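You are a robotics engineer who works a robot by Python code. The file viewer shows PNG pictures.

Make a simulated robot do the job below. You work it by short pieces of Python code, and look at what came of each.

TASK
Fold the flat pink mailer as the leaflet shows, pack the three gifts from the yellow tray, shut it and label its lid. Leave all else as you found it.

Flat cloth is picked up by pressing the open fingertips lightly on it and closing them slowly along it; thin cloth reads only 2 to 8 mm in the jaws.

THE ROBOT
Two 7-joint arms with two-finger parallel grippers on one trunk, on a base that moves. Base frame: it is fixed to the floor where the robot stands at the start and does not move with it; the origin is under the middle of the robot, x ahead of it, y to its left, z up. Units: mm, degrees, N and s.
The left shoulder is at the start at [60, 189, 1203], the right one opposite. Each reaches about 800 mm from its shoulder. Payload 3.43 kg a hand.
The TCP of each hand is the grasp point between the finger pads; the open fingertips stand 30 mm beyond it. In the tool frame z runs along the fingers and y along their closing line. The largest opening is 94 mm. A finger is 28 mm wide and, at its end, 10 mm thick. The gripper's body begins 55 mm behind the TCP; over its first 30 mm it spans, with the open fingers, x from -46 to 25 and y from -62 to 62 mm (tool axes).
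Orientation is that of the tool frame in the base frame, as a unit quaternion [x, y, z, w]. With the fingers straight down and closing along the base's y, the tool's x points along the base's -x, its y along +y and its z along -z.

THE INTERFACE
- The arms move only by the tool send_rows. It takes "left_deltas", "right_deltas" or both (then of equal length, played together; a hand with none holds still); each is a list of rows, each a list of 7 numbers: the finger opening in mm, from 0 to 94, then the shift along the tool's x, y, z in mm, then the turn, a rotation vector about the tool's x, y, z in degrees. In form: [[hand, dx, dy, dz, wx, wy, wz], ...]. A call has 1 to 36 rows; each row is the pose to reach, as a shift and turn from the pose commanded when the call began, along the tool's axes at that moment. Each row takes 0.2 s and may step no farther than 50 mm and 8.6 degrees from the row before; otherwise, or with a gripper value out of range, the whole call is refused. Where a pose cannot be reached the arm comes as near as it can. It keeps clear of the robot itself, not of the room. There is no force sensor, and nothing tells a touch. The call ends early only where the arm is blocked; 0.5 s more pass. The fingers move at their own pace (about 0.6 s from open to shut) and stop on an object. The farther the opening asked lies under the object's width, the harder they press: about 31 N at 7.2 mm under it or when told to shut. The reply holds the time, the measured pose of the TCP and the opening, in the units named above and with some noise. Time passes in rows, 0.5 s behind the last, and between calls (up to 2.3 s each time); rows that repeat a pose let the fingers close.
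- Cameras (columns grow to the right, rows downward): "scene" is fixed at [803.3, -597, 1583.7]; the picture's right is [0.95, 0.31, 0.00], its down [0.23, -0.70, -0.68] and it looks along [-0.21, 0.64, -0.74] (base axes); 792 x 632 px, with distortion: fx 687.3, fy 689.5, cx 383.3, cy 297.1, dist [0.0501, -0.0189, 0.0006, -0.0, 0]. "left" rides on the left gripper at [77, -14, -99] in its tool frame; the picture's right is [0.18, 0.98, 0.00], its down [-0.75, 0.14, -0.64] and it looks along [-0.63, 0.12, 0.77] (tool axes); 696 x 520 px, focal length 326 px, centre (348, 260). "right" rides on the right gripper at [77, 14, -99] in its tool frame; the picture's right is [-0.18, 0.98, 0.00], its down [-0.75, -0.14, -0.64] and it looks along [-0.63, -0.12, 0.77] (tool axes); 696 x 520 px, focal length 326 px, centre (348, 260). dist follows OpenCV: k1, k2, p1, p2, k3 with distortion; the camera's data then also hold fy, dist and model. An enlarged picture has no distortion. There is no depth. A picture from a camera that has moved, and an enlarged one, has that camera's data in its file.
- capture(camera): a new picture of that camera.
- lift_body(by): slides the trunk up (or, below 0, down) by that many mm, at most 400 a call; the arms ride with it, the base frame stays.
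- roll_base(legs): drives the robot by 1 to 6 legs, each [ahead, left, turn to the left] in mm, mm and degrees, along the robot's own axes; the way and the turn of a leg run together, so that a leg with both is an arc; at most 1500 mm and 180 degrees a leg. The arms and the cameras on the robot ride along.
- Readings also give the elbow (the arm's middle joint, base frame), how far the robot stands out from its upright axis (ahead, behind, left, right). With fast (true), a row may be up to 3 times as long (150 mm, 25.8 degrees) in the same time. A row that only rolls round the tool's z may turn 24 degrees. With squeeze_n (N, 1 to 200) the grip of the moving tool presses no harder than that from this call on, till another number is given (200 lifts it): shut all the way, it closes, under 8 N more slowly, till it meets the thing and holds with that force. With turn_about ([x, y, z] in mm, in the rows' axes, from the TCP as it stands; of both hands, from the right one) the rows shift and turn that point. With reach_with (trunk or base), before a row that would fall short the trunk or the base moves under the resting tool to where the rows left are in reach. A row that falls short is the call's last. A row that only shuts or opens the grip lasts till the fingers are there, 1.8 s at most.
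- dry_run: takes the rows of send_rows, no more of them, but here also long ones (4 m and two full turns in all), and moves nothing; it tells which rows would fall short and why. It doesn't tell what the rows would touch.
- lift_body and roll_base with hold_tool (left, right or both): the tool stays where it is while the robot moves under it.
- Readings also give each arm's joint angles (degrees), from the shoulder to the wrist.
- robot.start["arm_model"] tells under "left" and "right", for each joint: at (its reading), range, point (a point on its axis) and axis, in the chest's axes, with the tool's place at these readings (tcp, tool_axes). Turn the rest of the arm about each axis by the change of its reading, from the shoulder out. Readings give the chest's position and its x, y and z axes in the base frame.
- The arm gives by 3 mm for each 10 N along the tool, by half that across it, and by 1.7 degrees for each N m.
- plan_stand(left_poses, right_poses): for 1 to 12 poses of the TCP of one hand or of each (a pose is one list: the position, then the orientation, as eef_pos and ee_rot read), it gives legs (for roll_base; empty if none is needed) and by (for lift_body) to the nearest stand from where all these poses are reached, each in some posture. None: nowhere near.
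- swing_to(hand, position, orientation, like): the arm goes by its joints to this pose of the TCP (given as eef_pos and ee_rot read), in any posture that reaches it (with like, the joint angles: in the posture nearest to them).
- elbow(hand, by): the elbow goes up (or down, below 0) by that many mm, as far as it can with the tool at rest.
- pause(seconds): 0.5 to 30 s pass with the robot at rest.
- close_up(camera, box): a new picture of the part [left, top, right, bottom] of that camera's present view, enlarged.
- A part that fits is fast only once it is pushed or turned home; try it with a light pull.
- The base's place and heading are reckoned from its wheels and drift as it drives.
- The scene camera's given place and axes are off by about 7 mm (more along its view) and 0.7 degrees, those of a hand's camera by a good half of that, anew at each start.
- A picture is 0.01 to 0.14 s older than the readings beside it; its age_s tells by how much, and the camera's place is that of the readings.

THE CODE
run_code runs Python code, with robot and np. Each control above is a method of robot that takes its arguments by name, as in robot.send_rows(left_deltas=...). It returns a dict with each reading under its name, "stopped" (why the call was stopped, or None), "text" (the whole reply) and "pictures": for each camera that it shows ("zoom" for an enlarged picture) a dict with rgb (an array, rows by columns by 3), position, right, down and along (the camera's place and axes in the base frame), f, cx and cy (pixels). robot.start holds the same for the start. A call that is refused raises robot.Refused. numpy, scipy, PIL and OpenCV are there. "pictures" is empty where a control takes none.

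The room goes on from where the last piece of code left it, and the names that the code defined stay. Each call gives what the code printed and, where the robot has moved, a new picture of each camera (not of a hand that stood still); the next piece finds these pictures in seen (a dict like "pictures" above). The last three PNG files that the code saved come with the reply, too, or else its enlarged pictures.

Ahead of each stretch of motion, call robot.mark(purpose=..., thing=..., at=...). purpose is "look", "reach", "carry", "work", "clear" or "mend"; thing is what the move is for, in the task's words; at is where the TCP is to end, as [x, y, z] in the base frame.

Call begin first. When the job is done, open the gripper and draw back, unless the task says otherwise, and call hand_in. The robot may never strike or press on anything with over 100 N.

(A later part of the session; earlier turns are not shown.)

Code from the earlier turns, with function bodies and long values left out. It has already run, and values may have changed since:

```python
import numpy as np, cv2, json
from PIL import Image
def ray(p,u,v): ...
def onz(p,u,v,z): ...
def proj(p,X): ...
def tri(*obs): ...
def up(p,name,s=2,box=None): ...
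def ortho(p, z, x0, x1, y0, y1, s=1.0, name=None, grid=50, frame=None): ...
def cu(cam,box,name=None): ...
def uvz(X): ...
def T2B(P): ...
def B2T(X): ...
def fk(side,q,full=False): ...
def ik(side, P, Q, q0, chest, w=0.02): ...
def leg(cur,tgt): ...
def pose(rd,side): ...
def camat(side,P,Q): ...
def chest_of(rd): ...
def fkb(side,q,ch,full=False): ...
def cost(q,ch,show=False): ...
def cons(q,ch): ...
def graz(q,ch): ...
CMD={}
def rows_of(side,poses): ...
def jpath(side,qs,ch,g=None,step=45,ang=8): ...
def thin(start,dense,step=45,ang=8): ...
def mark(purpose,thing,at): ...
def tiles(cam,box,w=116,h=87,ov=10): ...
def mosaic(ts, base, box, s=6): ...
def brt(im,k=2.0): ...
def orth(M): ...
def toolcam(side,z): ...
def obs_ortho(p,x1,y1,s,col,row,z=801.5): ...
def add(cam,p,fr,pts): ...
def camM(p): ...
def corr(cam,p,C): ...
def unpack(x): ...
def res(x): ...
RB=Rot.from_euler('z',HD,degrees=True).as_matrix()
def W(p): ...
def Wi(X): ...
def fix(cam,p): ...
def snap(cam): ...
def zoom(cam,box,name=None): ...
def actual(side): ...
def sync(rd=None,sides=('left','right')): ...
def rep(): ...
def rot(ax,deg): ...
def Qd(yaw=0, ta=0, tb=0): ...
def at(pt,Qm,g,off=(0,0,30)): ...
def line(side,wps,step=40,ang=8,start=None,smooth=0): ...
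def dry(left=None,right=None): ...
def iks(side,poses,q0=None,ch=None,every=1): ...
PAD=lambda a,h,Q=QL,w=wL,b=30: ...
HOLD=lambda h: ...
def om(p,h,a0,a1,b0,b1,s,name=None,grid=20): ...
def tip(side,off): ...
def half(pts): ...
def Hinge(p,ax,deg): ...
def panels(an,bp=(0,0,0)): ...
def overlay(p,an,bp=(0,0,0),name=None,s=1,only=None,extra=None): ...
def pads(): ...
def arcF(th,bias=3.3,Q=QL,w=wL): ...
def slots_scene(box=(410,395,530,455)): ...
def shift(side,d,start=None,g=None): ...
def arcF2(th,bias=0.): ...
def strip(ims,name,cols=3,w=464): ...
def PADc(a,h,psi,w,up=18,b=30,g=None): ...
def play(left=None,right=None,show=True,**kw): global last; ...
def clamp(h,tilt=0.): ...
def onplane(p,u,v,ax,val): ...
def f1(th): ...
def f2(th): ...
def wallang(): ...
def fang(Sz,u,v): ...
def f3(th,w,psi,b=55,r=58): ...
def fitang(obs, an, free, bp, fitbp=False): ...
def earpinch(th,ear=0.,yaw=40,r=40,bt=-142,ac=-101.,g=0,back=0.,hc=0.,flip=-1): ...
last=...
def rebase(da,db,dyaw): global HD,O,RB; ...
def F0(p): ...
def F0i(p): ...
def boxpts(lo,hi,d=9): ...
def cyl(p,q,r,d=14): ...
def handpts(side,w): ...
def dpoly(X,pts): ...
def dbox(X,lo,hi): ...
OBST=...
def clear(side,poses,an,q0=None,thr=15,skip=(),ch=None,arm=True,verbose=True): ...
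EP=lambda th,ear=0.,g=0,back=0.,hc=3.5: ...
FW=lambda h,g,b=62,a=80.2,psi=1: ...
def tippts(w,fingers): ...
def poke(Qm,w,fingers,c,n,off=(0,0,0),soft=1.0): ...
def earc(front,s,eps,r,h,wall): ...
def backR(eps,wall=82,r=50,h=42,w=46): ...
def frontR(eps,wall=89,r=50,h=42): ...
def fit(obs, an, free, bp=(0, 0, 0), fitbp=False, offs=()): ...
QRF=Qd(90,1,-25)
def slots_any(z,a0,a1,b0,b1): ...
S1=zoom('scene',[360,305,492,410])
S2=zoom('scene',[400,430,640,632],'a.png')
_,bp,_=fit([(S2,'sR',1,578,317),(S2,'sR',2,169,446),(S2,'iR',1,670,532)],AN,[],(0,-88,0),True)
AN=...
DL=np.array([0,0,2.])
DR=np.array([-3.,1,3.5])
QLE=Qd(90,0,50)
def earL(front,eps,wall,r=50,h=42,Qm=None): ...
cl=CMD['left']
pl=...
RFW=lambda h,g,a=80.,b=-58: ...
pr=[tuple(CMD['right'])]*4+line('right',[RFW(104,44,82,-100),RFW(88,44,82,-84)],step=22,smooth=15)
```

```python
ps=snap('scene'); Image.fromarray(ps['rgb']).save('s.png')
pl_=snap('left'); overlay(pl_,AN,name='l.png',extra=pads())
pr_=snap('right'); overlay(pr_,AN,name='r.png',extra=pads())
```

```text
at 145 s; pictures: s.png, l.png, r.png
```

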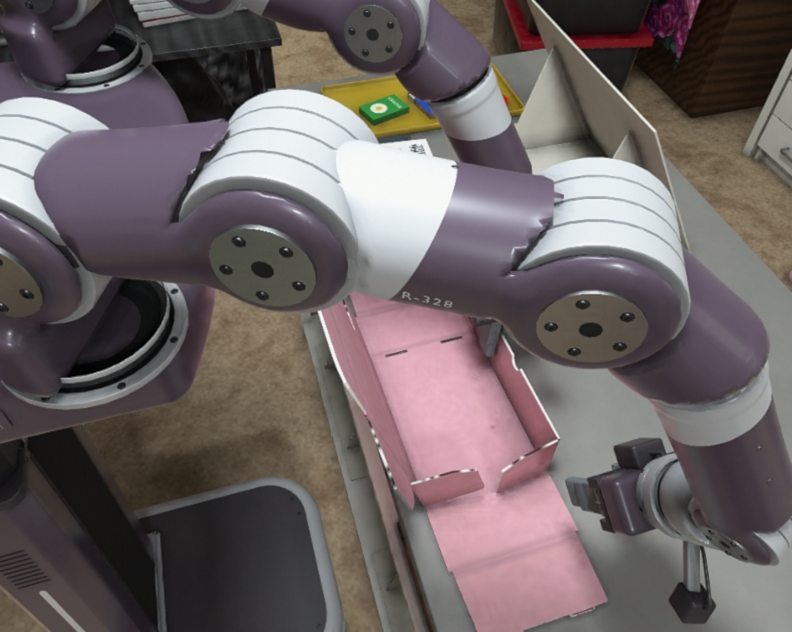

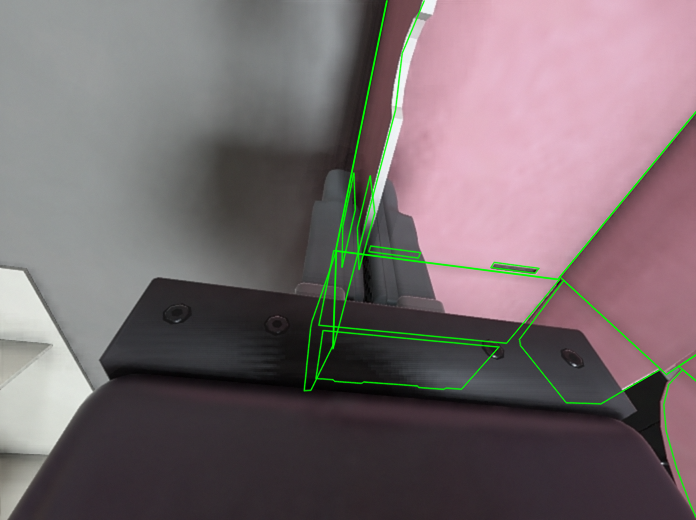

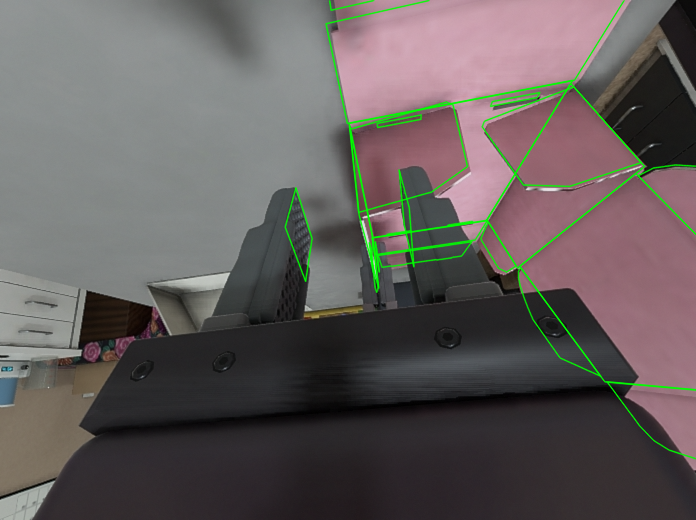

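```python
q0=np.array(last['left_joint angles']); ch=chest_of(last)
for nm,Qm in (('90,0,35',Qd(90,0,35)),('90,0,30',Qd(90,0,30)),('90,0,40',Qd(90,0,40))):
    print(nm)
    for front,eps,wall in ((1,-20,89),(1,90,89),(1,147,89),(0,-20,73),(0,90,80),(0,147,80)):
        P,Q,g=earL(front,eps,wall,Qm=Qm); q,e=ik('left',P,Q,q0,ch); print('  ',front,eps,Wi(P),q,round(e,1))
```

```text
90,0,35
   1 -20 [110.1 165.3  72.5] [ 0.8 75.3 33.9 43.4 56.7 43.3 42.4] 0.0
   1 90 [ 29.7 145.4  61.3] [-2.3 58.3 66.6 35.7 67.2 38.4 32.4] 0.0
   1 147 [ 40.1 101.4  58.9] [-8.8 61.4 64.9 31.  68.2 37.5 38.8] 0.0
   0 -20 [-120.9  165.9   64.7] [ 0.7 38.1 92.  53.1 94.7 35.2 -5.3] 0.1
   0 90 [-37.1 145.4  68.5] [-3.1 43.3 90.4 31.7 73.7 36.6 25.1] 0.1
   0 147 [-47.2 101.6  63.1] [-11.7  44.2  92.   29.1  81.2  34.5  26.1] 0.1
90,0,30
   1 -20 [110.1 162.8  72.7] [-1.4 73.  34.5 45.1 52.7 38.9 47.3] 0.0
   1 90 [ 29.7 143.9  63.6] [-4.9 55.  69.1 35.5 62.8 34.  38.7] 0.0
   1 147 [40.1 99.9 61.1] [-11.3  58.7  65.7  32.1  63.1  33.3  45.4] 0.0
   0 -20 [-120.9  163.    65.3] [ -4.   35.2  92.   55.8 100.   30.4  -5.6] 0.1
   0 90 [-37.1 143.9  70.8] [-6.2 39.7 92.  32.8 70.8 31.7 30.7] 0.1
   0 147 [-47.1 100.2  65.3] [-14.7  41.1  92.   31.5  78.2  29.5  31.5] 0.1
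90,0,40
   1 -20 [110.1 167.8  72. ] [ 3.  78.4 31.9 42.2 59.9 48.  38.5] 0.0
   1 90 [ 29.7 146.8  58.8] [ 0.1 62.6 62.5 37.  70.6 43.  27. ] 0.0
   1 147 [ 40.1 102.6  56.6] [-6.5 65.  62.  31.6 72.4 42.  33. ] 0.0
   0 -20 [-121.   169.4   63.3] [ 5.4 41.8 92.  49.2 89.  39.9 -4.4] 0.1
   0 90 [-37.1 146.8  66. ] [-0.1 48.4 84.6 35.2 77.3 41.2 18.3] 0.1
   0 147 [-47.2 102.9  60.8] [-8.7 48.  91.7 26.  82.4 39.8 22.6] 0.1
at 145 s; pictures: none, as the robot has not moved
```

```python
QLE=Qd(90,0,35)
def frontL(eps,wall=89,r=50,h=42,w=46):
    c,n=earc(True,1,eps,r,h,wall); return poke(QLE,w,[-1],c,n,DL)
def backL(eps,wall=80,r=50,h=42,w=46):
    c,n=earc(False,1,eps,r,h,wall); return poke(rot('z',np.interp(eps,[90,147],[0,-12]))@QLE,w,[1],c,n,DL)
for e in (-25,-10,0,45,90,120,147): print(e,Wi(frontL(e)[0]),Wi(backL(e)[0]))
L0=CMD['left']
Ls=frontL(-10,wall=83); Ls=shift('left',[4,0,0],Ls)
pl=[(L0[0]+RB@np.array([2,2,1.]),L0[1],40.)]
pl+=line('left',[Ls],start=pl[-1],step=40,ang=7)
R0=CMD['right']
hov=RFW(88,44,83,-84)
pr=[R0]*2+line('right',[hov,RFW(33,36,82,-58)],step=35,smooth=18)
an=dict(AN,f=83)
clear('left',pl,an,thr=12); clear('right',pr,an,thr=12)
for p in pl: print(Wi(p[0]),p[2])
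for p in pr: print(Wi(p[0]),Wi(p[0]+p[1]@[0,0,30]),p[2])
dry(pl,pr)
```

```text
-25 [ 79.2 166.2  76. ] [-85.4 166.2  71.9]
-10 [ 67.  171.   75.8] [-73.6 175.6  70.4]
0 [ 58.4 184.2  67.5] [-64.9 192.6  60.7]
45 [ 22.4 180.4  61.3] [-29.5 180.4  66. ]
90 [  2.6 145.4  61.3] [ -9.9 145.4  68.5]
120 [  4.2 119.7  60.1] [ -9.2 116.3  66.8]
147 [ 18.8 101.4  58.9] [-21.2  94.8  63.5]
left 7 rows; near: {('fing', 'f'): (10.6, 3), ('fing', 'feL'): (4.2, 6)} ('q end', array([ 1.9, 68.6, 40.4, 50.8, 63. , 40.1, 32.7]), 'max dq', array([ 5. ,  4.7,  8.6,  4. , 16.8,  6.1, 20.4]))
right 7 rows; near: {('fing', 'f'): (8.1, 6)} ('q end', array([   7.4,   80.8,   10.8,   70.1, -131.1,  -33.4,   36.4]), 'max dq', array([4.9, 5.2, 2.2, 4.5, 2.8, 5.9, 1.6]))
[81.5 62.  63.1] 40.0
[80.5 80.6 64.7] 41.0
[79.5 99.1 66.4] 42.0
[ 78.5 117.6  68. ] 43.0
[ 77.5 136.1  69.7] 44.0
[ 76.4 154.6  71.3] 45.0
[ 75.4 173.1  73. ] 46.0
[  79.  -202.2  130.1] [  78.6 -186.3  104.7] 44.0
[  79.  -202.2  130.1] [  78.6 -186.3  104.7] 44.0
[  79.5 -169.5  126.6] [  79.  -154.5  100.6] 44.0
[  80.  -136.7  123.1] [  79.5 -122.8   96.5] 44.0
[  80.4 -104.3  118. ] [ 79.8 -91.4  90.9] 44.0
[ 80.1 -83.8  93.5] [ 79.5 -71.1  66.3] 40.331187752629354
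[ 79.5 -69.7  63.7] [ 79.  -57.   36.5] 36.0
7 rows: every row is in reach
at 145 s; pictures: scene
```

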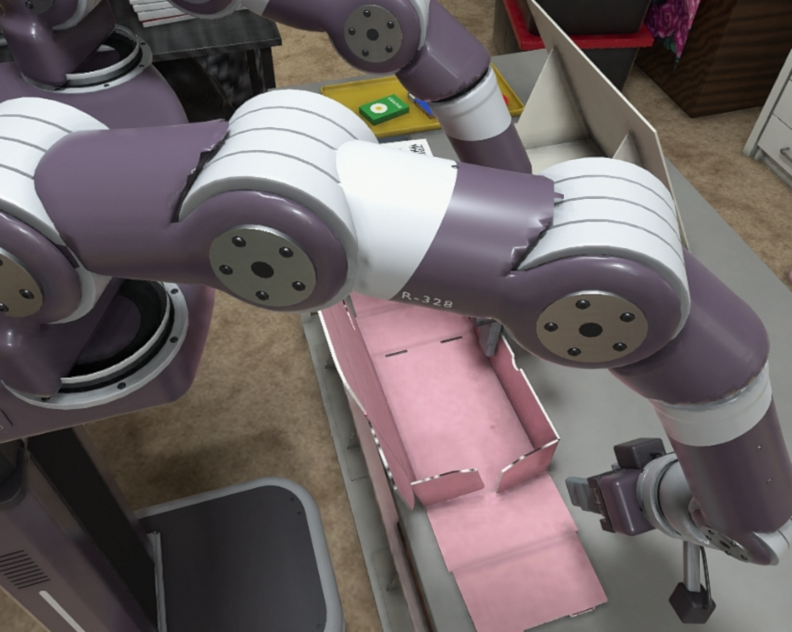

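```python
Ls=shift('left',[9,0,0],frontL(-10,wall=83))
pl=[(L0[0]+RB@np.array([2,2,1.]),L0[1],42.)]
pl+=line('left',[Ls],start=pl[-1],step=40,ang=7)
mark('reach','front wall and front-left ear of the mailer',pr[-1][0])
play(pl,pr)
pl_=snap('left'); overlay(pl_,dict(AN,f=83),name='l.png',extra=pads())
pr_=snap('right'); overlay(pr_,dict(AN,f=83),name='r.png',extra=pads())
```

```text
left tcp [ 80.3 173.9  72.2] err [-0.1  0.9 -0.8] roterr [-0.1 -0.1  0.2] w 44.9 q [1.7, 71.2, 33.9, 55.9, 65.1, 39.5, 30.5]
right tcp [ 80.3 -70.   64.9] err [ 0.7 -0.3  1.2] roterr [0.2 0.2 0.1] w 36.2 q [7.7, 80.4, 11.3, 69.8, -131.4, -33.6, 36.4]
t 148.1 chest [-399.3   99.7  508.8]
at 148 s; pictures: scene, right, left, l.png, r.png
```

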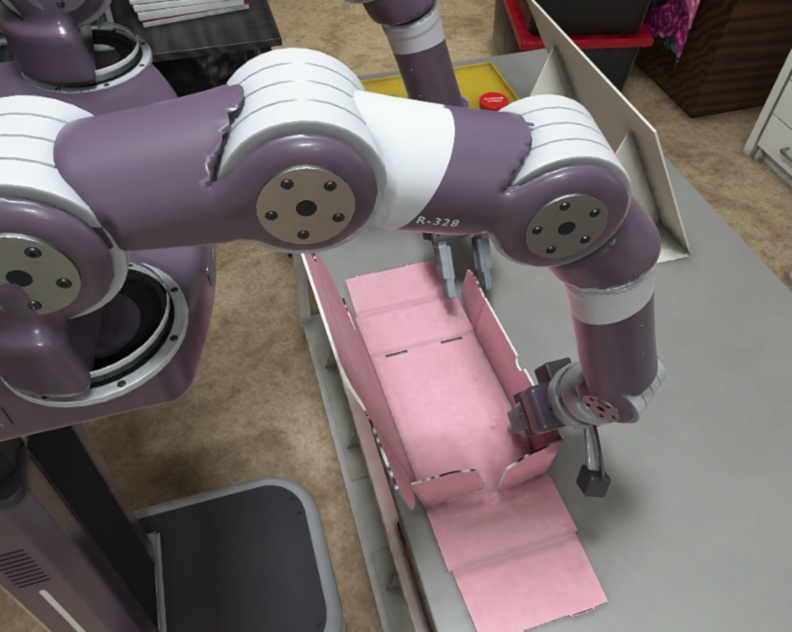

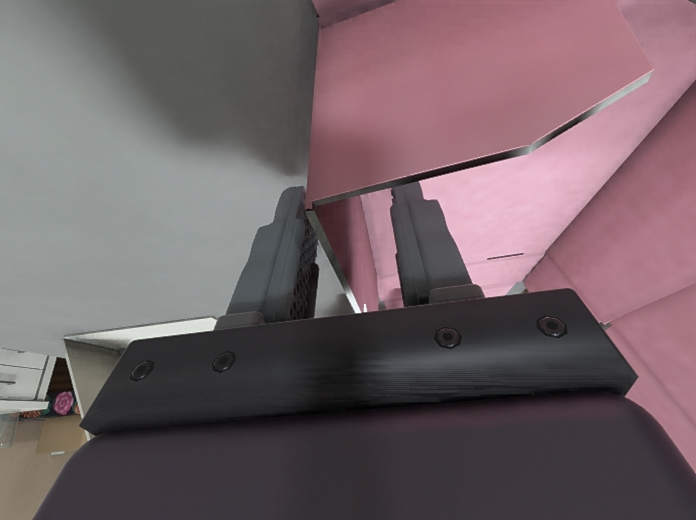

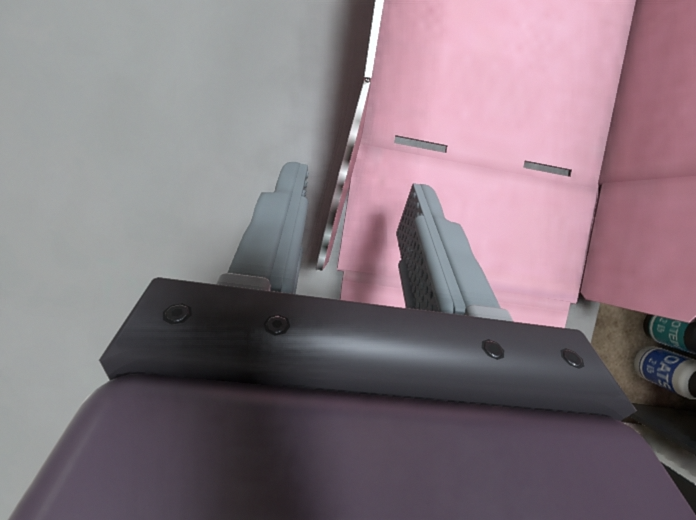

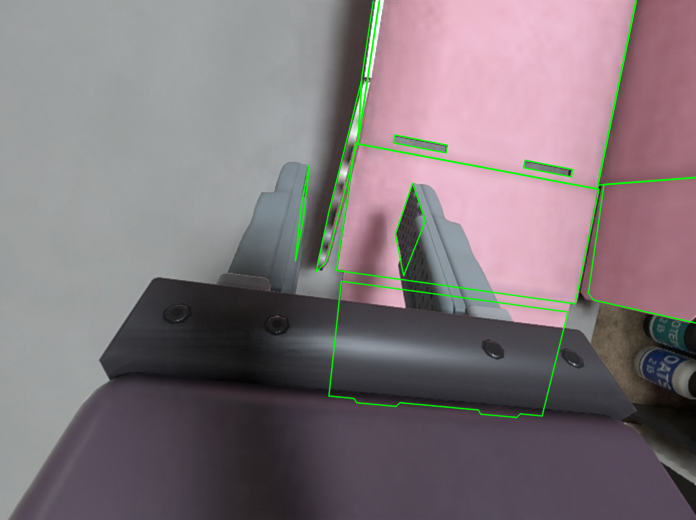

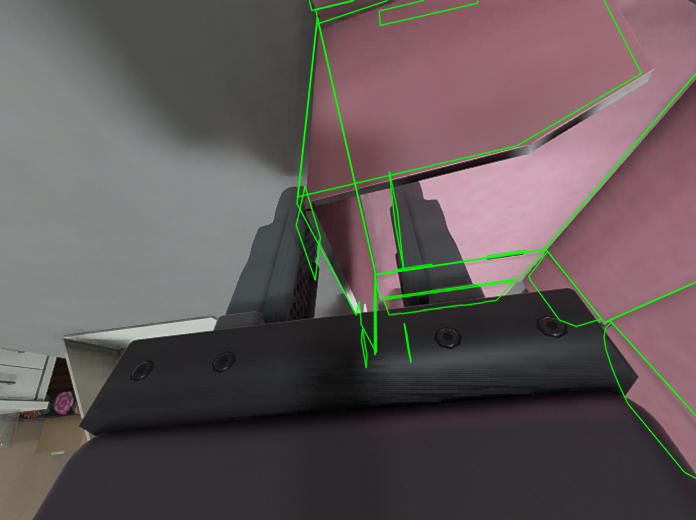

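```python
es=np.arange(-8,148,5.); 
arc=[frontL(e) for e in es]
pl=line('left',arc,step=22,smooth=6)
clear('left',pl,[dict(AN,feL=e) for e in np.linspace(-6,147,len(pl))],thr=12,skip=('feL',))
mark('reach','front wall of the mailer',RFW(32,0)[0])
ok=play(None,[RFW(33,0,80.5),RFW(30,0,80)],show=True)
if ok:
    mark('work','front-left ear of the mailer',pl[-1][0])
    ok=play(pl,None)
pl_=snap('left'); overlay(pl_,dict(AN,feL=147),name='l.png',extra=pads())
```

```text
left 8 rows; near: {} ('q end', array([-9.8, 65.1, 46.5, 57.8, 85.2, 34.5, 18.9]), 'max dq', array([3.4, 3. , 4.4, 1.8, 5. , 1.2, 4.9]))
left tcp [ 80.7 173.9  72.4] err [ 0.3  0.8 -0.6] roterr [-0.2 -0.   0.2] w 44.9 q [1.7, 71.4, 33.8, 55.8, 65.0, 39.5, 30.6]
right tcp [ 77.4 -70.   64.6] err [-0.2 -0.3  3.9] roterr [ 0.2  0.4 -0.2] w 7.3 q [7.8, 80.7, 11.2, 69.7, -131.3, -33.7, 36.6]
t 148.9 chest [-400.1  100.6  509.6]
left tcp [ 17.2 100.3  59.3] err [-1.7 -1.   0.4] roterr [0.  0.2 0.2] w 45.0 q [-10.0, 64.5, 46.8, 58.3, 86.1, 34.4, 18.5]
right tcp [ 79.3 -68.9  63.5] err [1.7 0.8 2.8] roterr [0.2 0.4 0.1] w 7.3 q [7.7, 80.8, 11.1, 69.6, -131.8, -33.9, 36.9]
t 151.5 chest [-400.1  100.1  509.4]
at 152 s; pictures: scene, right, left, l.png
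```

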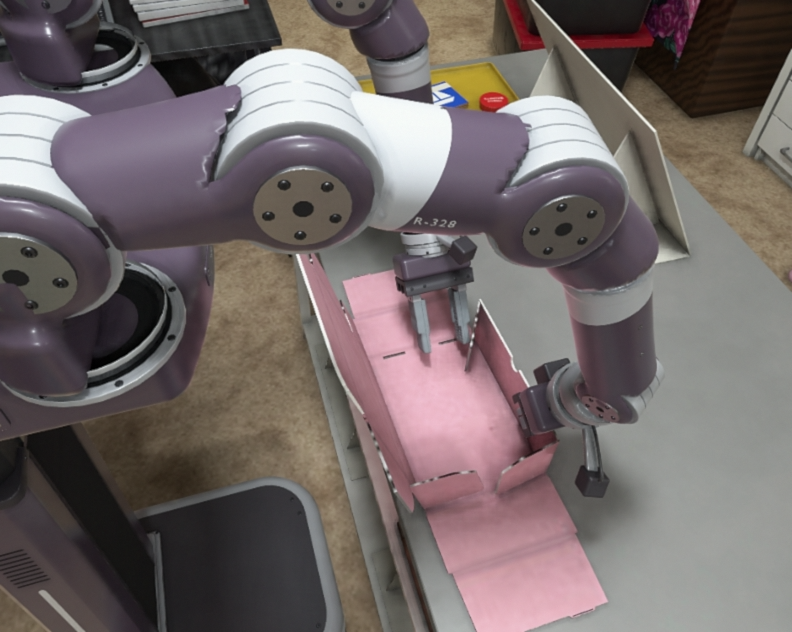

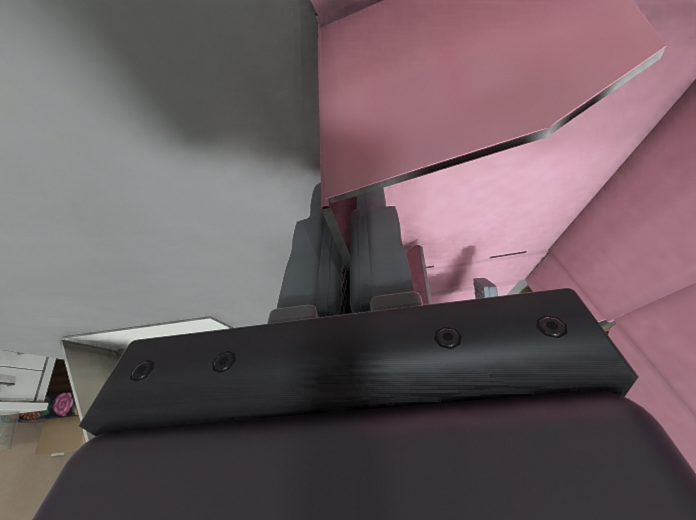

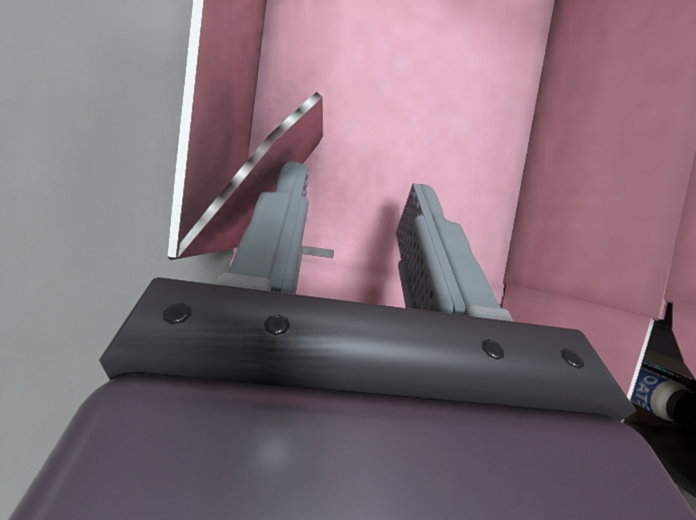

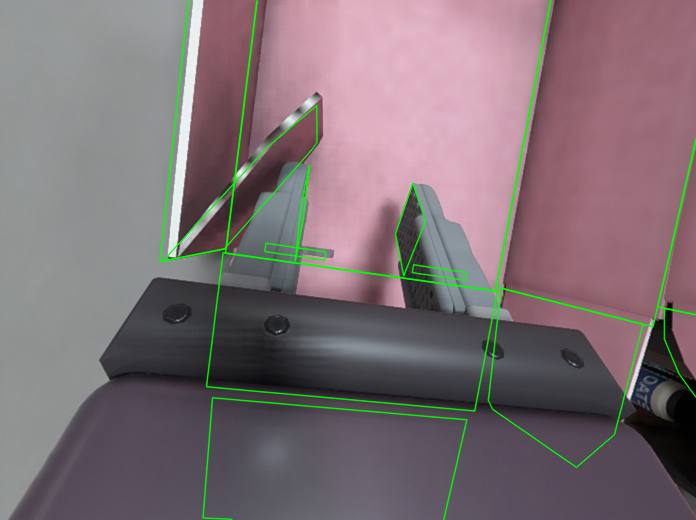

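```python
an=dict(AN,feL=146)
a_,bp,_=fit([(pl_,'f',1,172,257),(pl_,'b',0,505,287),(pl_,'b',1,656,320),(pl_,'feL',3,322,133),(pl_,'feL',4,319,95)],an,['feL','b','f'],fitbp=True)
print(onplane(pl_,333,254,'h',1.5))
Lb=backL(-22,wall=73)
out1=at([-15,212,42],QLE,46); out2=at([-88,212,42],QLE,46)
pa=line('left',[frontL(120),frontL(95),out1,out2,shift('left',[-6,4,0],Lb)],step=40,smooth=15)
es=np.arange(-15,148,5.); wl=lambda e:np.interp(e,[-15,40,147],[73,82,80])
arc=[shift('left',[-3,0,0],backL(e,wall=wl(e))) for e in es]
pb=line('left',arc,start=pa[-1],step=22,smooth=6)
for p in pa+pb: print(Wi(p[0]),Wi(p[0]+p[1]@[0,0,30]))
qs=clear('left',pa,dict(AN,feL=84),thr=15,skip=('feL',))
clear('left',pb,[dict(AN,feL=84,beL=e,b=wl(e)) for e in np.linspace(-6,147,len(pb))],q0=qs[-1],thr=15,skip=('beL',))
dry(pa+pb)
```

```text
{'f': 88.7, 'feR': 81.6, 'feL': 143.7, 'b': 78.0, 'beR': 84.2, 'beL': -6, 'lid': -4} bp [-7.3 -3.6 -1. ] offs [] 
  res [  1.8  -3.4  -0.4  -2.   -0.2   1.3   8.4 -11.5  -9.8  17. ]
[ 21.  110.2   1.5]
[  2.5 133.2  60.8] [  2.5 116.   36.2]
[ -3.7 169.   62.9] [ -3.7 151.8  38.3]
[-10.4 204.6  65.1] [-10.4 187.4  40.5]
[-31.3 229.2  66.6] [-31.3 212.   42. ]
[-67.7 229.2  66.6] [-67.7 212.   42. ]
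[-90.1 207.7  67.3] [-90.1 190.5  42.7]
[-93.6 171.6  68.4] [-93.6 154.4  43.9]
[-79.7 185.1  62. ] [-79.7 167.9  37.4]
[-62.3 193.4  61. ] [-62.3 176.2  36.5]
[-42.1 187.6  64.1] [-42.1 170.4  39.5]
[-25.8 174.5  66. ] [-25.8 157.2  41.4]
[-15.6 155.9  67.5] [-15.6 138.7  42.9]
[-10.  135.4  67.5] [-10.7 118.2  42.9]
[-12.5 114.4  66.2] [-14.6  97.3  41.7]
[-23.   96.1  63.8] [-26.4  79.3  39.2]
left 7 rows; near: {('fing', 'beL'): (8.5, 5), ('body', 'dL'): (11.7, 6)} ('q end', array([  1.5,  47.8,  71.5,  66.7,  98.1,  35.4, -10.4]), 'max dq', array([8.3, 4.4, 7.6, 2.1, 8.4, 1. , 8.4]))
left 8 rows; near: {('fing', 'feL'): (-1.5, 6)} ('q end', array([-11.6,  62.2,  49. ,  60.9,  79.8,  35.7,  13.8]), 'max dq', array([3.5, 2.5, 4.2, 0.9, 4.7, 0.3, 4.8]))
15 rows: every row is in reach
at 152 s; pictures: scene
```

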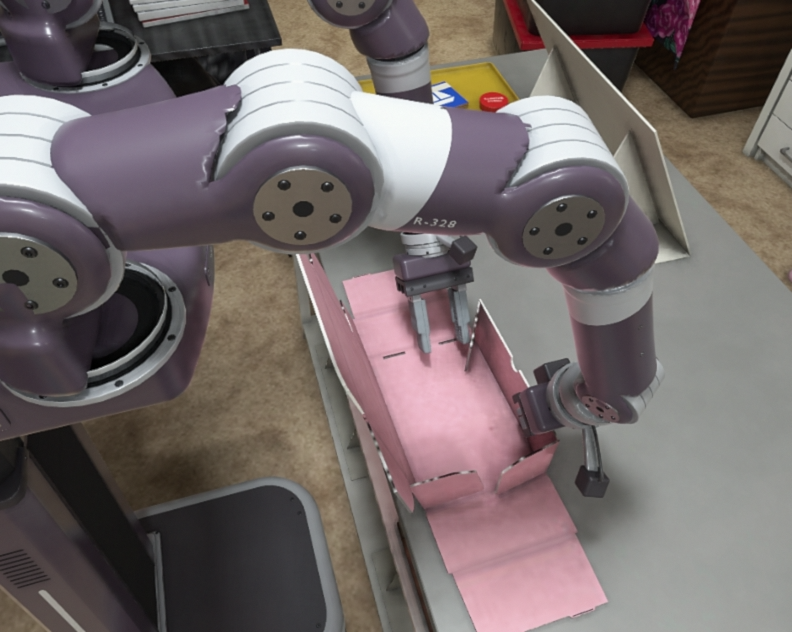

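```python
def backL2(e):
    w=float(np.interp(e,[60,95],[46,10])); c,n=earc(False,1,e,50,42,wl(e))
    return poke(rot('z',np.interp(e,[90,147],[0,-12]))@QLE,w,[1] if e<88 else [1,-1],c,n,DL+np.array([-3,0,0]))
out1=at([-15,212,42],QLE,46); out2=at([-88,214,42],QLE,46); out3=at([-88,172,42],QLE,46)
pa=line('left',[frontL(120),frontL(95),out1,out2,out3],step=40,smooth=12)
arc=[backL2(e) for e in np.arange(0,149,4.)]
pb=line('left',arc,start=pa[-1],step=22,smooth=6)
qs=clear('left',pa,dict(AN,feL=84),thr=15,skip=('feL',))
clear('left',pb,[dict(AN,feL=84,beL=e,b=wl(e)) for e in np.linspace(-6,147,len(pb))],q0=qs[-1],thr=15,skip=('beL',))
for p in pa+pb: print(Wi(p[0]),p[2])
robot.pause(seconds=2.0)
mark('reach','back-left ear of the mailer',pa[-1][0])
ok=play(pa,None)
pl_=snap('left'); overlay(pl_,dict(AN,feL=84),bp=(-2,0,1),name='l.png',extra=pads())
```

```text
left 6 rows; near: {('fing', 'beL'): (6.1, 5)} ('q end', array([ 5.5, 49.4, 69.4, 66.9, 93.5, 35. , -9.6]), 'max dq', array([8.5, 4.7, 8.4, 2.4, 9.3, 0.9, 9.1]))
left 8 rows; near: {('fing', 'feL'): (8.3, 3), ('body', 'dL'): (1.2, 4), ('body', 'lid'): (13.1, 7)} ('q end', array([-12. ,  59.6,  53.2,  62. ,  83.6,  35.3,   9.2]), 'max dq', array([3.6, 2.1, 4. , 0.8, 4.7, 0.2, 4.8]))
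[  1.9 136.7  61. ] 46.0
[ -5.1 176.1  63.3] 46.0
[-12.4 215.3  65.7] 46.0
[-44.8 230.   66.6] 46.0
[-84.2 228.1  66.6] 46.0
[-88.  189.2  66.6] 46.0
[-68.6 193.5  60. ] 46.0
[-48.3 190.2  63.4] 46.0
[-30.3 179.7  65.2] 46.0
[-23.9 161.2  67.2] 33.856135241587374
[-37.6 148.8  67.6] 18.80082894515904
[-29.3 135.6  67.5] 10.0
[-30.9 115.1  66.1] 10.0
[-42.5  98.   63.3] 10.0
left tcp [-86.4 188.8  69. ] err [ 1.6 -0.4  2.5] roterr [0.  0.  0.2] w 45.3 q [5.4, 48.2, 69.7, 67.6, 93.7, 35.0, -9.6]
right tcp [ 79.4 -69.   63.5] err [1.9 0.7 2.8] roterr [0.1 0.4 0. ] w 7.3 q [7.7, 80.8, 11.0, 69.6, -131.8, -33.9, 37.0]
t 155.2 chest [-400.8   99.2  508.4]
at 155 s; pictures: scene, left, l.png
```

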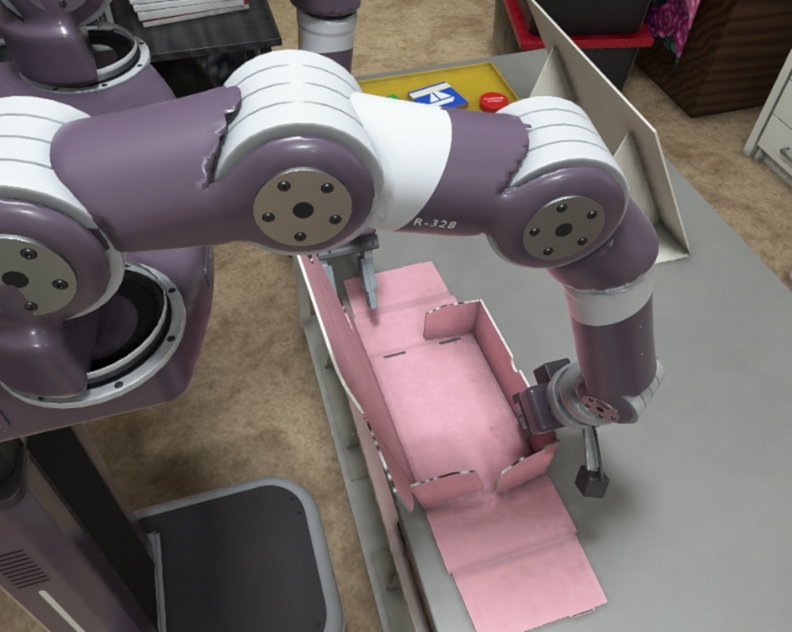

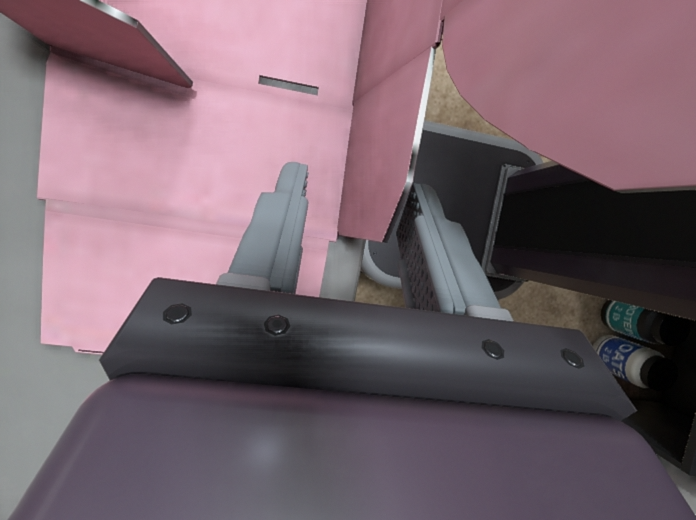

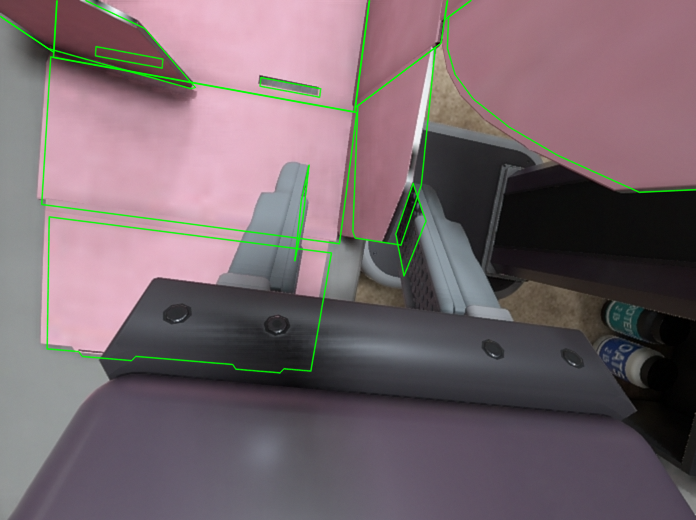

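```python
def backL2(e):
    w=float(np.interp(e,[50,75,90,115],[46,38,26,10])); c,n=earc(False,1,e,52,42,wl(e))
    return poke(rot('z',np.interp(e,[85,147],[0,-14]))@QLE,w,[1],c,n,DL+np.array([-3,0,0]),soft=2.)
arc=[backL2(e) for e in np.arange(0,149,4.)]
pb=line('left',arc,step=22,smooth=9)
clear('left',pb,[dict(AN,feL=84,beL=e,b=wl(e)) for e in np.linspace(-6,147,len(pb))],thr=15,skip=('beL',))
for p in pb: print(Wi(p[0]),p[2])
mark('work','back-left ear of the mailer',pb[-1][0])
ok=play(pb,None)
pl_=snap('left'); overlay(pl_,dict(AN,feL=84,beL=147,b=80),bp=(-2,0,1),name='l.png',extra=pads())
```

```text
left 8 rows; near: {('fing', 'feL'): (0.0, 4), ('body', 'dL'): (4.2, 7), ('body', 'lid'): (13.7, 7)} ('q end', array([-12.1,  60.4,  51.4,  62.1,  80.5,  35.6,  10.6]), 'max dq', array([3.4, 1.8, 4. , 0.8, 3.2, 0.2, 4.6]))
[-69.5 193.7  61.2] 46.0
[-50.  192.9  63.1] 46.0
[-32.2 184.5  64.8] 46.0
[-20.4 169.1  66.7] 41.64324894362441
[-18.2 149.7  67.6] 29.6174181982864
[-22.5 130.4  67.4] 16.16481510780023
[-29.7 112.   66.1] 10.0
[-40.8  95.9  63.6] 10.0
left tcp [-41.   95.3  66.2] err [-0.2 -0.6  2.6] roterr [0.1 0.2 0.2] w 9.4 q [-12.2, 59.5, 52.2, 62.4, 80.9, 35.4, 10.4]
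right tcp [ 77.5 -69.1  63.8] err [0.  0.6 3.2] roterr [0.1 0.4 0.2] w 7.3 q [7.7, 80.8, 11.0, 69.6, -132.0, -33.8, 37.1]
t 157.1 chest [-400.5   99.1  508.3]
at 157 s; pictures: scene, left, l.png
```

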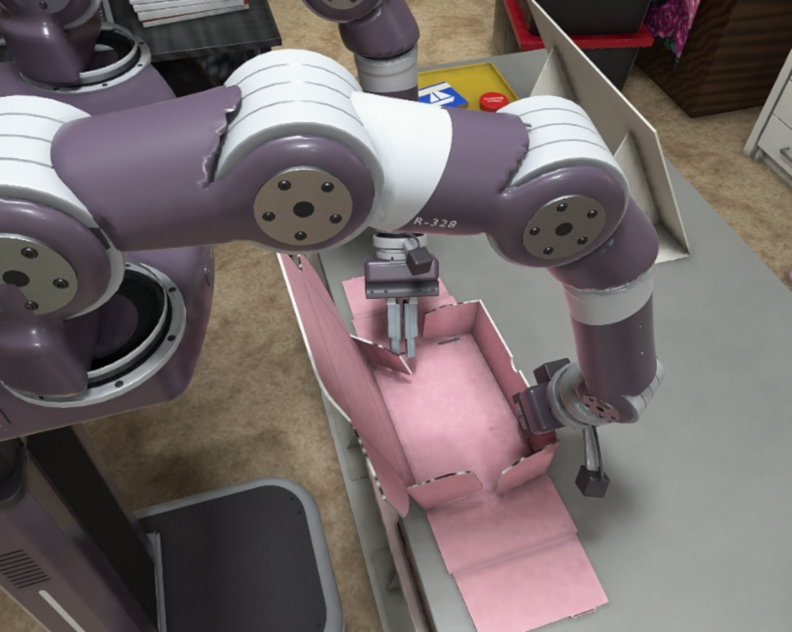

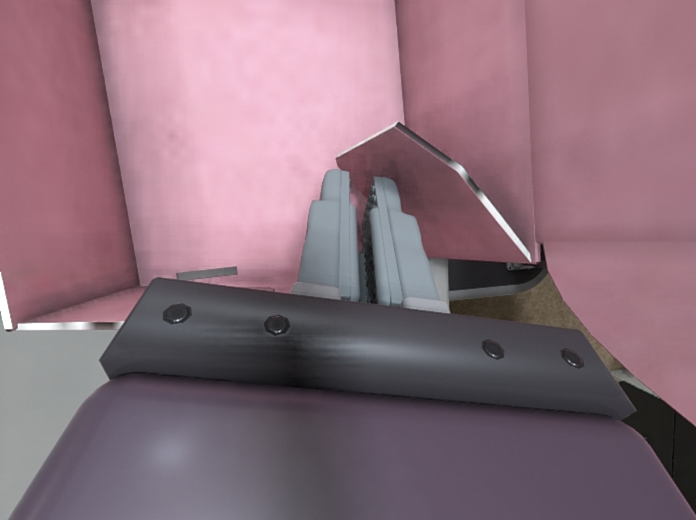

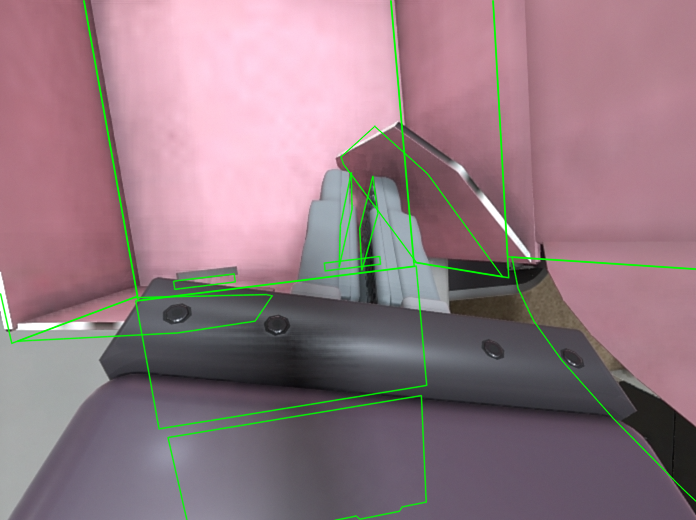

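```python
a_,bp,_=fit([(pl_,'f',1,8,328),(pl_,'b',1,540,258),(pl_,'beL',3,398,124),(pl_,'beL',2,337,160),(pl_,'beL',4,461,168),(pl_,'beL',5,532,260),(pl_,'slotL1',0,237,267),(pl_,'slotL1',1,177,272)],dict(AN,feL=84,beL=140),['beL','b','f'],fitbp=True)
overlay(pl_,a_,bp=bp,name='l.png',extra=pads())
```

```text
{'f': 87.1, 'feR': 81.6, 'feL': 84, 'b': 69.0, 'beR': 84.2, 'beL': 138.0, 'lid': -4} bp [-4.4 -4.5  1. ] offs [] 
  res [ 0.1  0.7  0.5  0.7 -0.5  0.5  0.2 -1.2 -0.2  0.6  0.6 -0.4 -0.1 -1.2 -0.5  0.1]
at 157 s; pictures: l.png
```

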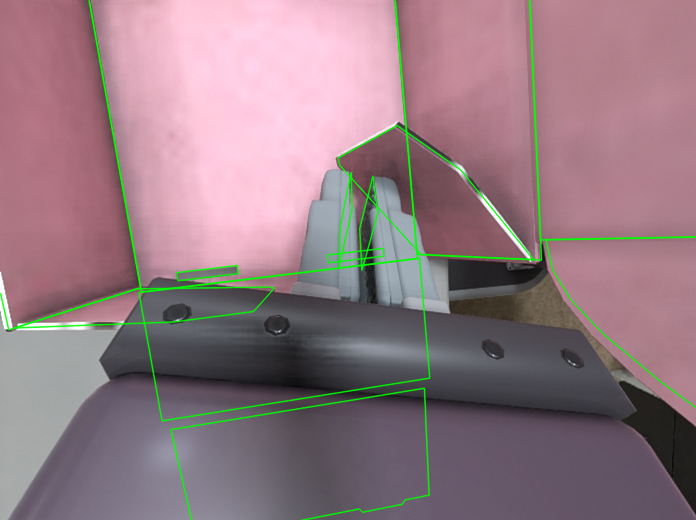

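```python
p=shift('left',[-8,-4,-2])
mark('work','back-left ear of the mailer',p[0])
play([p],None); last=robot.pause(seconds=3.0)
pl_=snap('left'); overlay(pl_,dict(a_,beL=146,b=67),bp=bp,name='l.png',extra=pads())
q0=np.array(last['left_joint angles']); ch=chest_of(last)
for nm,pt,Qm in (('edge',[40,258,10],Qd(180,0,40)),('edge0',[40,258,10],Qd(0,0,40)),('mid',[30,205,100],Qd(180,0,40)),('up',[20,122,62],Qd(180,0,40)),('ear',[-28,116,40],Qd(180,0,0)),('ear10',[-28,116,40],Qd(180,8,0))):
    P,Q,g=at(pt,Qm,0); q,e=ik('left',P,Q,q0,ch); print(nm,q,round(e,1))
```

```text
left tcp [-48.4  91.   63.4] err [ 0.4 -0.9  1.8] roterr [0.1 0.1 0.2] w 9.4 q [-13.3, 58.9, 54.0, 62.2, 83.6, 35.2, 8.6]
right tcp [ 77.6 -69.1  63.8] err [0.1 0.6 3.2] roterr [0.1 0.4 0.2] w 7.3 q [7.7, 80.8, 11.0, 69.6, -132.0, -33.8, 37.0]
t 157.6 chest [-400.7   99.1  508.3]
edge [ 19.   83.5  25.4  56.6  57.9  46.2 109.4] 0.0
edge0 [ 19.   76.9  46.1  36.1  53.1  49.9 -63.4] 0.0
mid [ 11.7  61.4  32.2  76.7  68.7  42.7 104.2] 0.0
up [-1.1 67.2 33.5 73.2 84.9 40.2 99.6] 0.0
ear [-27.8  80.   -5.2 105.1 144.9  -0.1  63.9] 0.7
ear10 [-24.1  84.2 -11.9 104.5  36.1   9.7 169. ] 13.1
at 161 s; pictures: scene, left, l.png
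```

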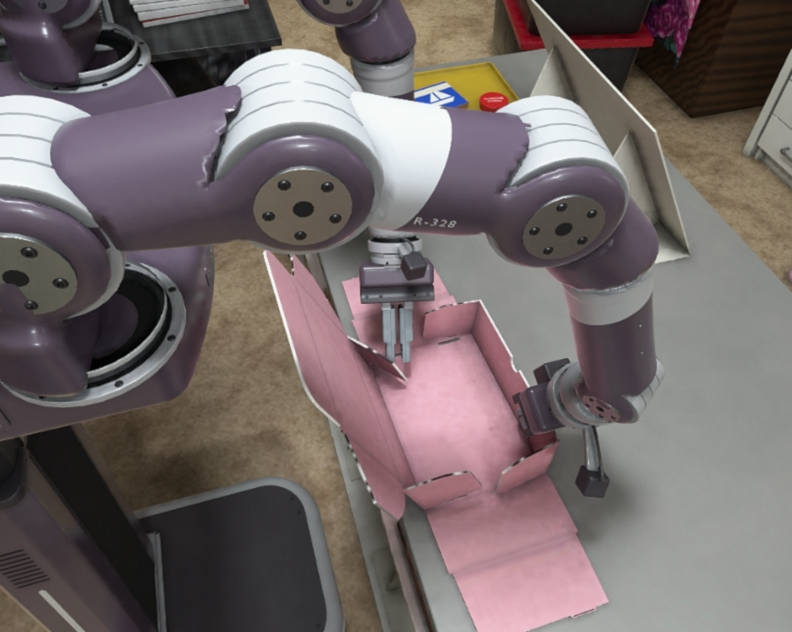

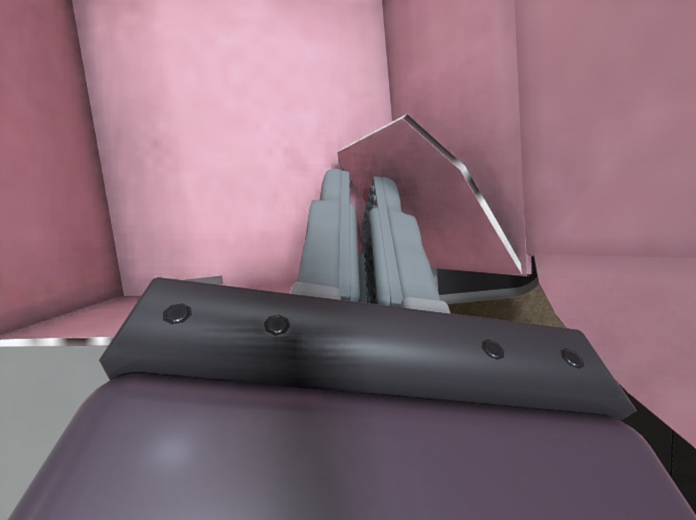

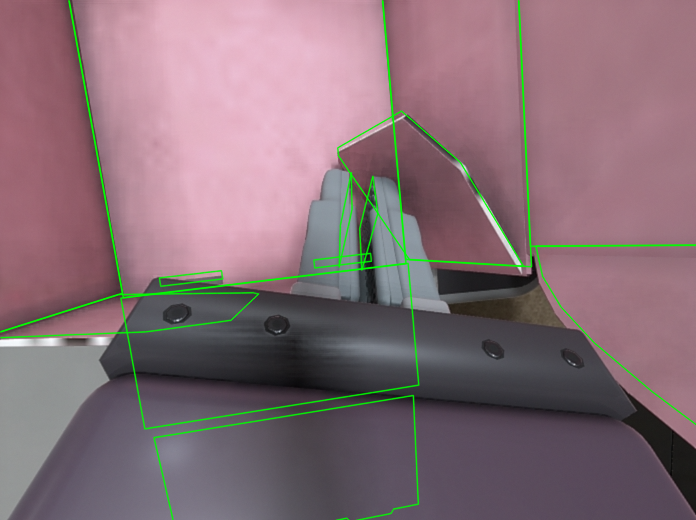

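```python
QF=lambda t,ta=0:Qd(180,ta,t)
hovF=at([12,284,52],QF(35),0)
L0=CMD['left']
w1=backL2(122); w2=backL2(96)
w3=at([-5,175,62],Qd(115,0,35),4)
pa=line('left',[w1,w2,w3,hovF],step=35,ang=8,smooth=15)
an=dict(AN,feL=84,beL=82)
qs=clear('left',pa,an,thr=20,skip=('beL',))
for p,q in zip(pa,qs): print(Wi(p[0]+p[1]@[0,0,30]),q)
# sweep + ear pinch kinematics
seq=[at([12,260,9],QF(35),0),at([12,228,78],QF(45),0),at([12,128,56],QF(45),0),at([0,205,140],QF(30),0),at([-20,135,150],QF(5),30),at([-28,118,40],QF(0,3),30)]
pb=line('left',seq,start=pa[-1],step=35,ang=8)
qs2=clear('left',pb,an,q0=qs[-1],thr=20,skip=('sL','iL','beL'))
for p,q in zip(pb,qs2): print(Wi(p[0]+p[1]@[0,0,30]),q)
dry(pa+pb)
```

```text
left 14 rows; near: {('fing', 'feL'): (3.6, 1), ('body', 'disp'): (16.5, 13)} ('q end', array([ 21.7,  71.3,  25.2,  75.8,  59.9,  38.3, 101.8]), 'max dq', array([4.5, 1.6, 2.6, 2.4, 2.5, 0.6, 8.6]))
[-31.3 100.4  41.6] [-8.1 58.8 53.3 62.4 83.2 35.3  9.8]
[-19.6 125.4  44.8] [-3.6 57.5 54.3 63.4 85.4 35.1 10.4]
[-15.  140.6  49.7] [-0.9 57.5 52.2 65.8 83.7 35.3 16.8]
[-10.8 155.3  55. ] [ 1.7 57.5 50.  68.2 82.1 35.5 23.5]
[ -6.6 169.9  59.9] [ 4.2 57.6 47.7 70.4 80.4 35.5 30.3]
[ -3.7 183.3  61.2] [ 6.4 58.6 45.1 71.9 78.4 35.7 37.5]
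[ -1.7 195.9  60.1] [ 8.5 60.2 42.6 73.  76.4 35.8 45. ]
[  0.2 208.5  58.9] [10.5 61.8 40.  73.9 74.3 36.  52.6]
[  2.2 221.   57.8] [12.5 63.4 37.4 74.6 72.1 36.2 60.4]
[  4.1 233.6  56.6] [14.5 65.  34.9 75.2 69.8 36.5 68.3]
[  6.1 246.2  55.5] [16.3 66.6 32.3 75.6 67.4 36.8 76.5]
[  8.1 258.8  54.3] [18.2 68.2 29.9 75.9 64.9 37.2 84.8]
[ 10.  271.4  53.2] [20.  69.7 27.5 75.9 62.4 37.7 93.3]
[ 12. 284.  52.] [ 21.7  71.3  25.2  75.8  59.9  38.3 101.8]
  IK 15 [-26.1  83.8 -12.3 107.4  38.1   3.6 169. ] 4.8
left 16 rows; near: {('fing', 'table'): (16.8, 0), ('body', 'disp'): (13.4, 0), ('body', 'label'): (19.8, 0), ('fing', 'feL'): (10.9, 5)} ('q end', array([-26.1,  83.8, -12.3, 107.4,  38.1,   3.6, 169. ]), 'max dq', array([ 9.3, 11.5, 20.8,  9.9, 22.8,  8.5, 30. ]))
[ 12.  267.   21.5] [ 19.2  76.9  25.2  71.1  63.1  37.6 100.8]
[ 12.  250.7  28.8] [18.2 76.5 25.7 71.3 65.3 40.2 99.7]
[ 12.  235.1  62.6] [18.2 72.1 26.6 75.  66.6 45.  98.7]
[ 12.  209.5  73.9] [15.3 70.3 27.8 76.4 70.6 46.6 97.4]
[ 12.  175.4  66.4] [ 9.9 70.8 29.2 75.7 76.9 45.8 96. ]
[ 12.  141.3  58.9] [ 4.4 71.7 30.1 74.4 82.8 45.4 95.4]
[  9.8 142.3  71.6] [ 3.3 67.1 31.3 78.2 84.  42.5 95.1]
[  6.1 165.7  97.1] [ 4.8 59.6 31.8 85.1 81.7 38.  95.8]
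[  2.4 189.3 122.9] [ 6.2 52.9 31.2 91.7 78.3 33.7 97.8]
[ -2.2 197.3 140.8] [  4.2  47.4  30.5  97.1  77.3  28.  100.8]
[ -8.5 174.9 143.6] [ -4.8  44.4  30.2 100.3  80.9  19.5 105.9]
[-14.9 152.6 146.9] [-14.1  46.8  22.  106.   77.8  11.2 117.9]
[-20.5 133.9 143. ] [-21.6  58.2   1.2 115.9  55.    5.4 147.9]
[-23.  128.6 108.6] [-23.3  66.2  -2.1 112.9  50.3   4.4 154.2]
[-25.5 123.3  74.3] [-24.9  76.5 -10.  111.5  37.    4.  169. ]
[-28. 118.  40.] [-26.1  83.8 -12.3 107.4  38.1   3.6 169. ]
30 rows: left hand would fall short: row 30 (row 30: joint 7 at its end (1 is at the shoulder); short by 23.0 mm and 1.0 degrees; another posture of the arm reaches the last pose; with reach_with the robot looks for a place from which the rows are in reach)
at 161 s; pictures: scene
```

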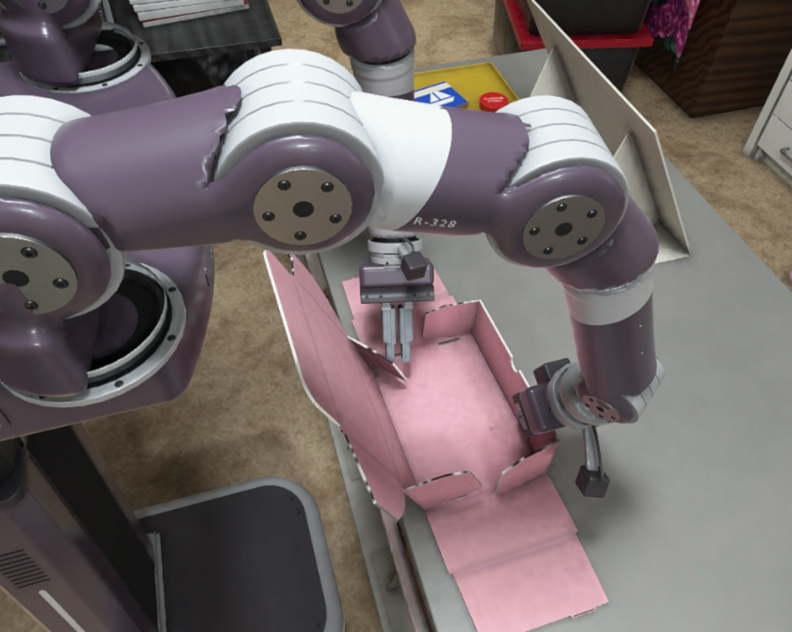

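```python
def rollbox(pose,deg,bline,hline=-1.5):
    P,Q,g=pose; c=np.array([0,bline,hline]); R_=rot('a',deg)
    return (W(c+R_@(Wi(P)-c)),RB@R_@RB.T@Q,g)
print(rot('a',10)@[0,1,0])
Rh=shift('right',[0,0,2.2])   # nearly unloaded hold
RH0=CMD['right']
pr=[RH0]*(len(pa)-5)+[Rh]+[rollbox(Rh,d,-120) for d in (1.5,3.2,4.6,5.5)]
mark('reach','left side wall of the mailer',pa[-1][0])
ok=play(pa,pr)
pl_=snap('left'); overlay(pl_,an,bp=bp,name='l.png',extra=pads())
```

```text
[0.  1.  0.2]
left tcp [ 12.7 300.2  77.7] err [ 0.7 -1.   1.1] roterr [-0.3  0.4  0.3] w 0.0 q [21.6, 70.9, 25.0, 76.8, 60.6, 38.4, 101.4]
right tcp [ 78.5 -76.3  68.7] err [ 1.  -0.2  1.3] roterr [-0.1  0.1 -0.2] w 7.3 q [10.8, 81.6, 11.2, 68.0, -128.9, -39.1, 32.2]
t 164.6 chest [-399.8   99.7  509. ]
at 165 s; pictures: scene, right, left, l.png
```

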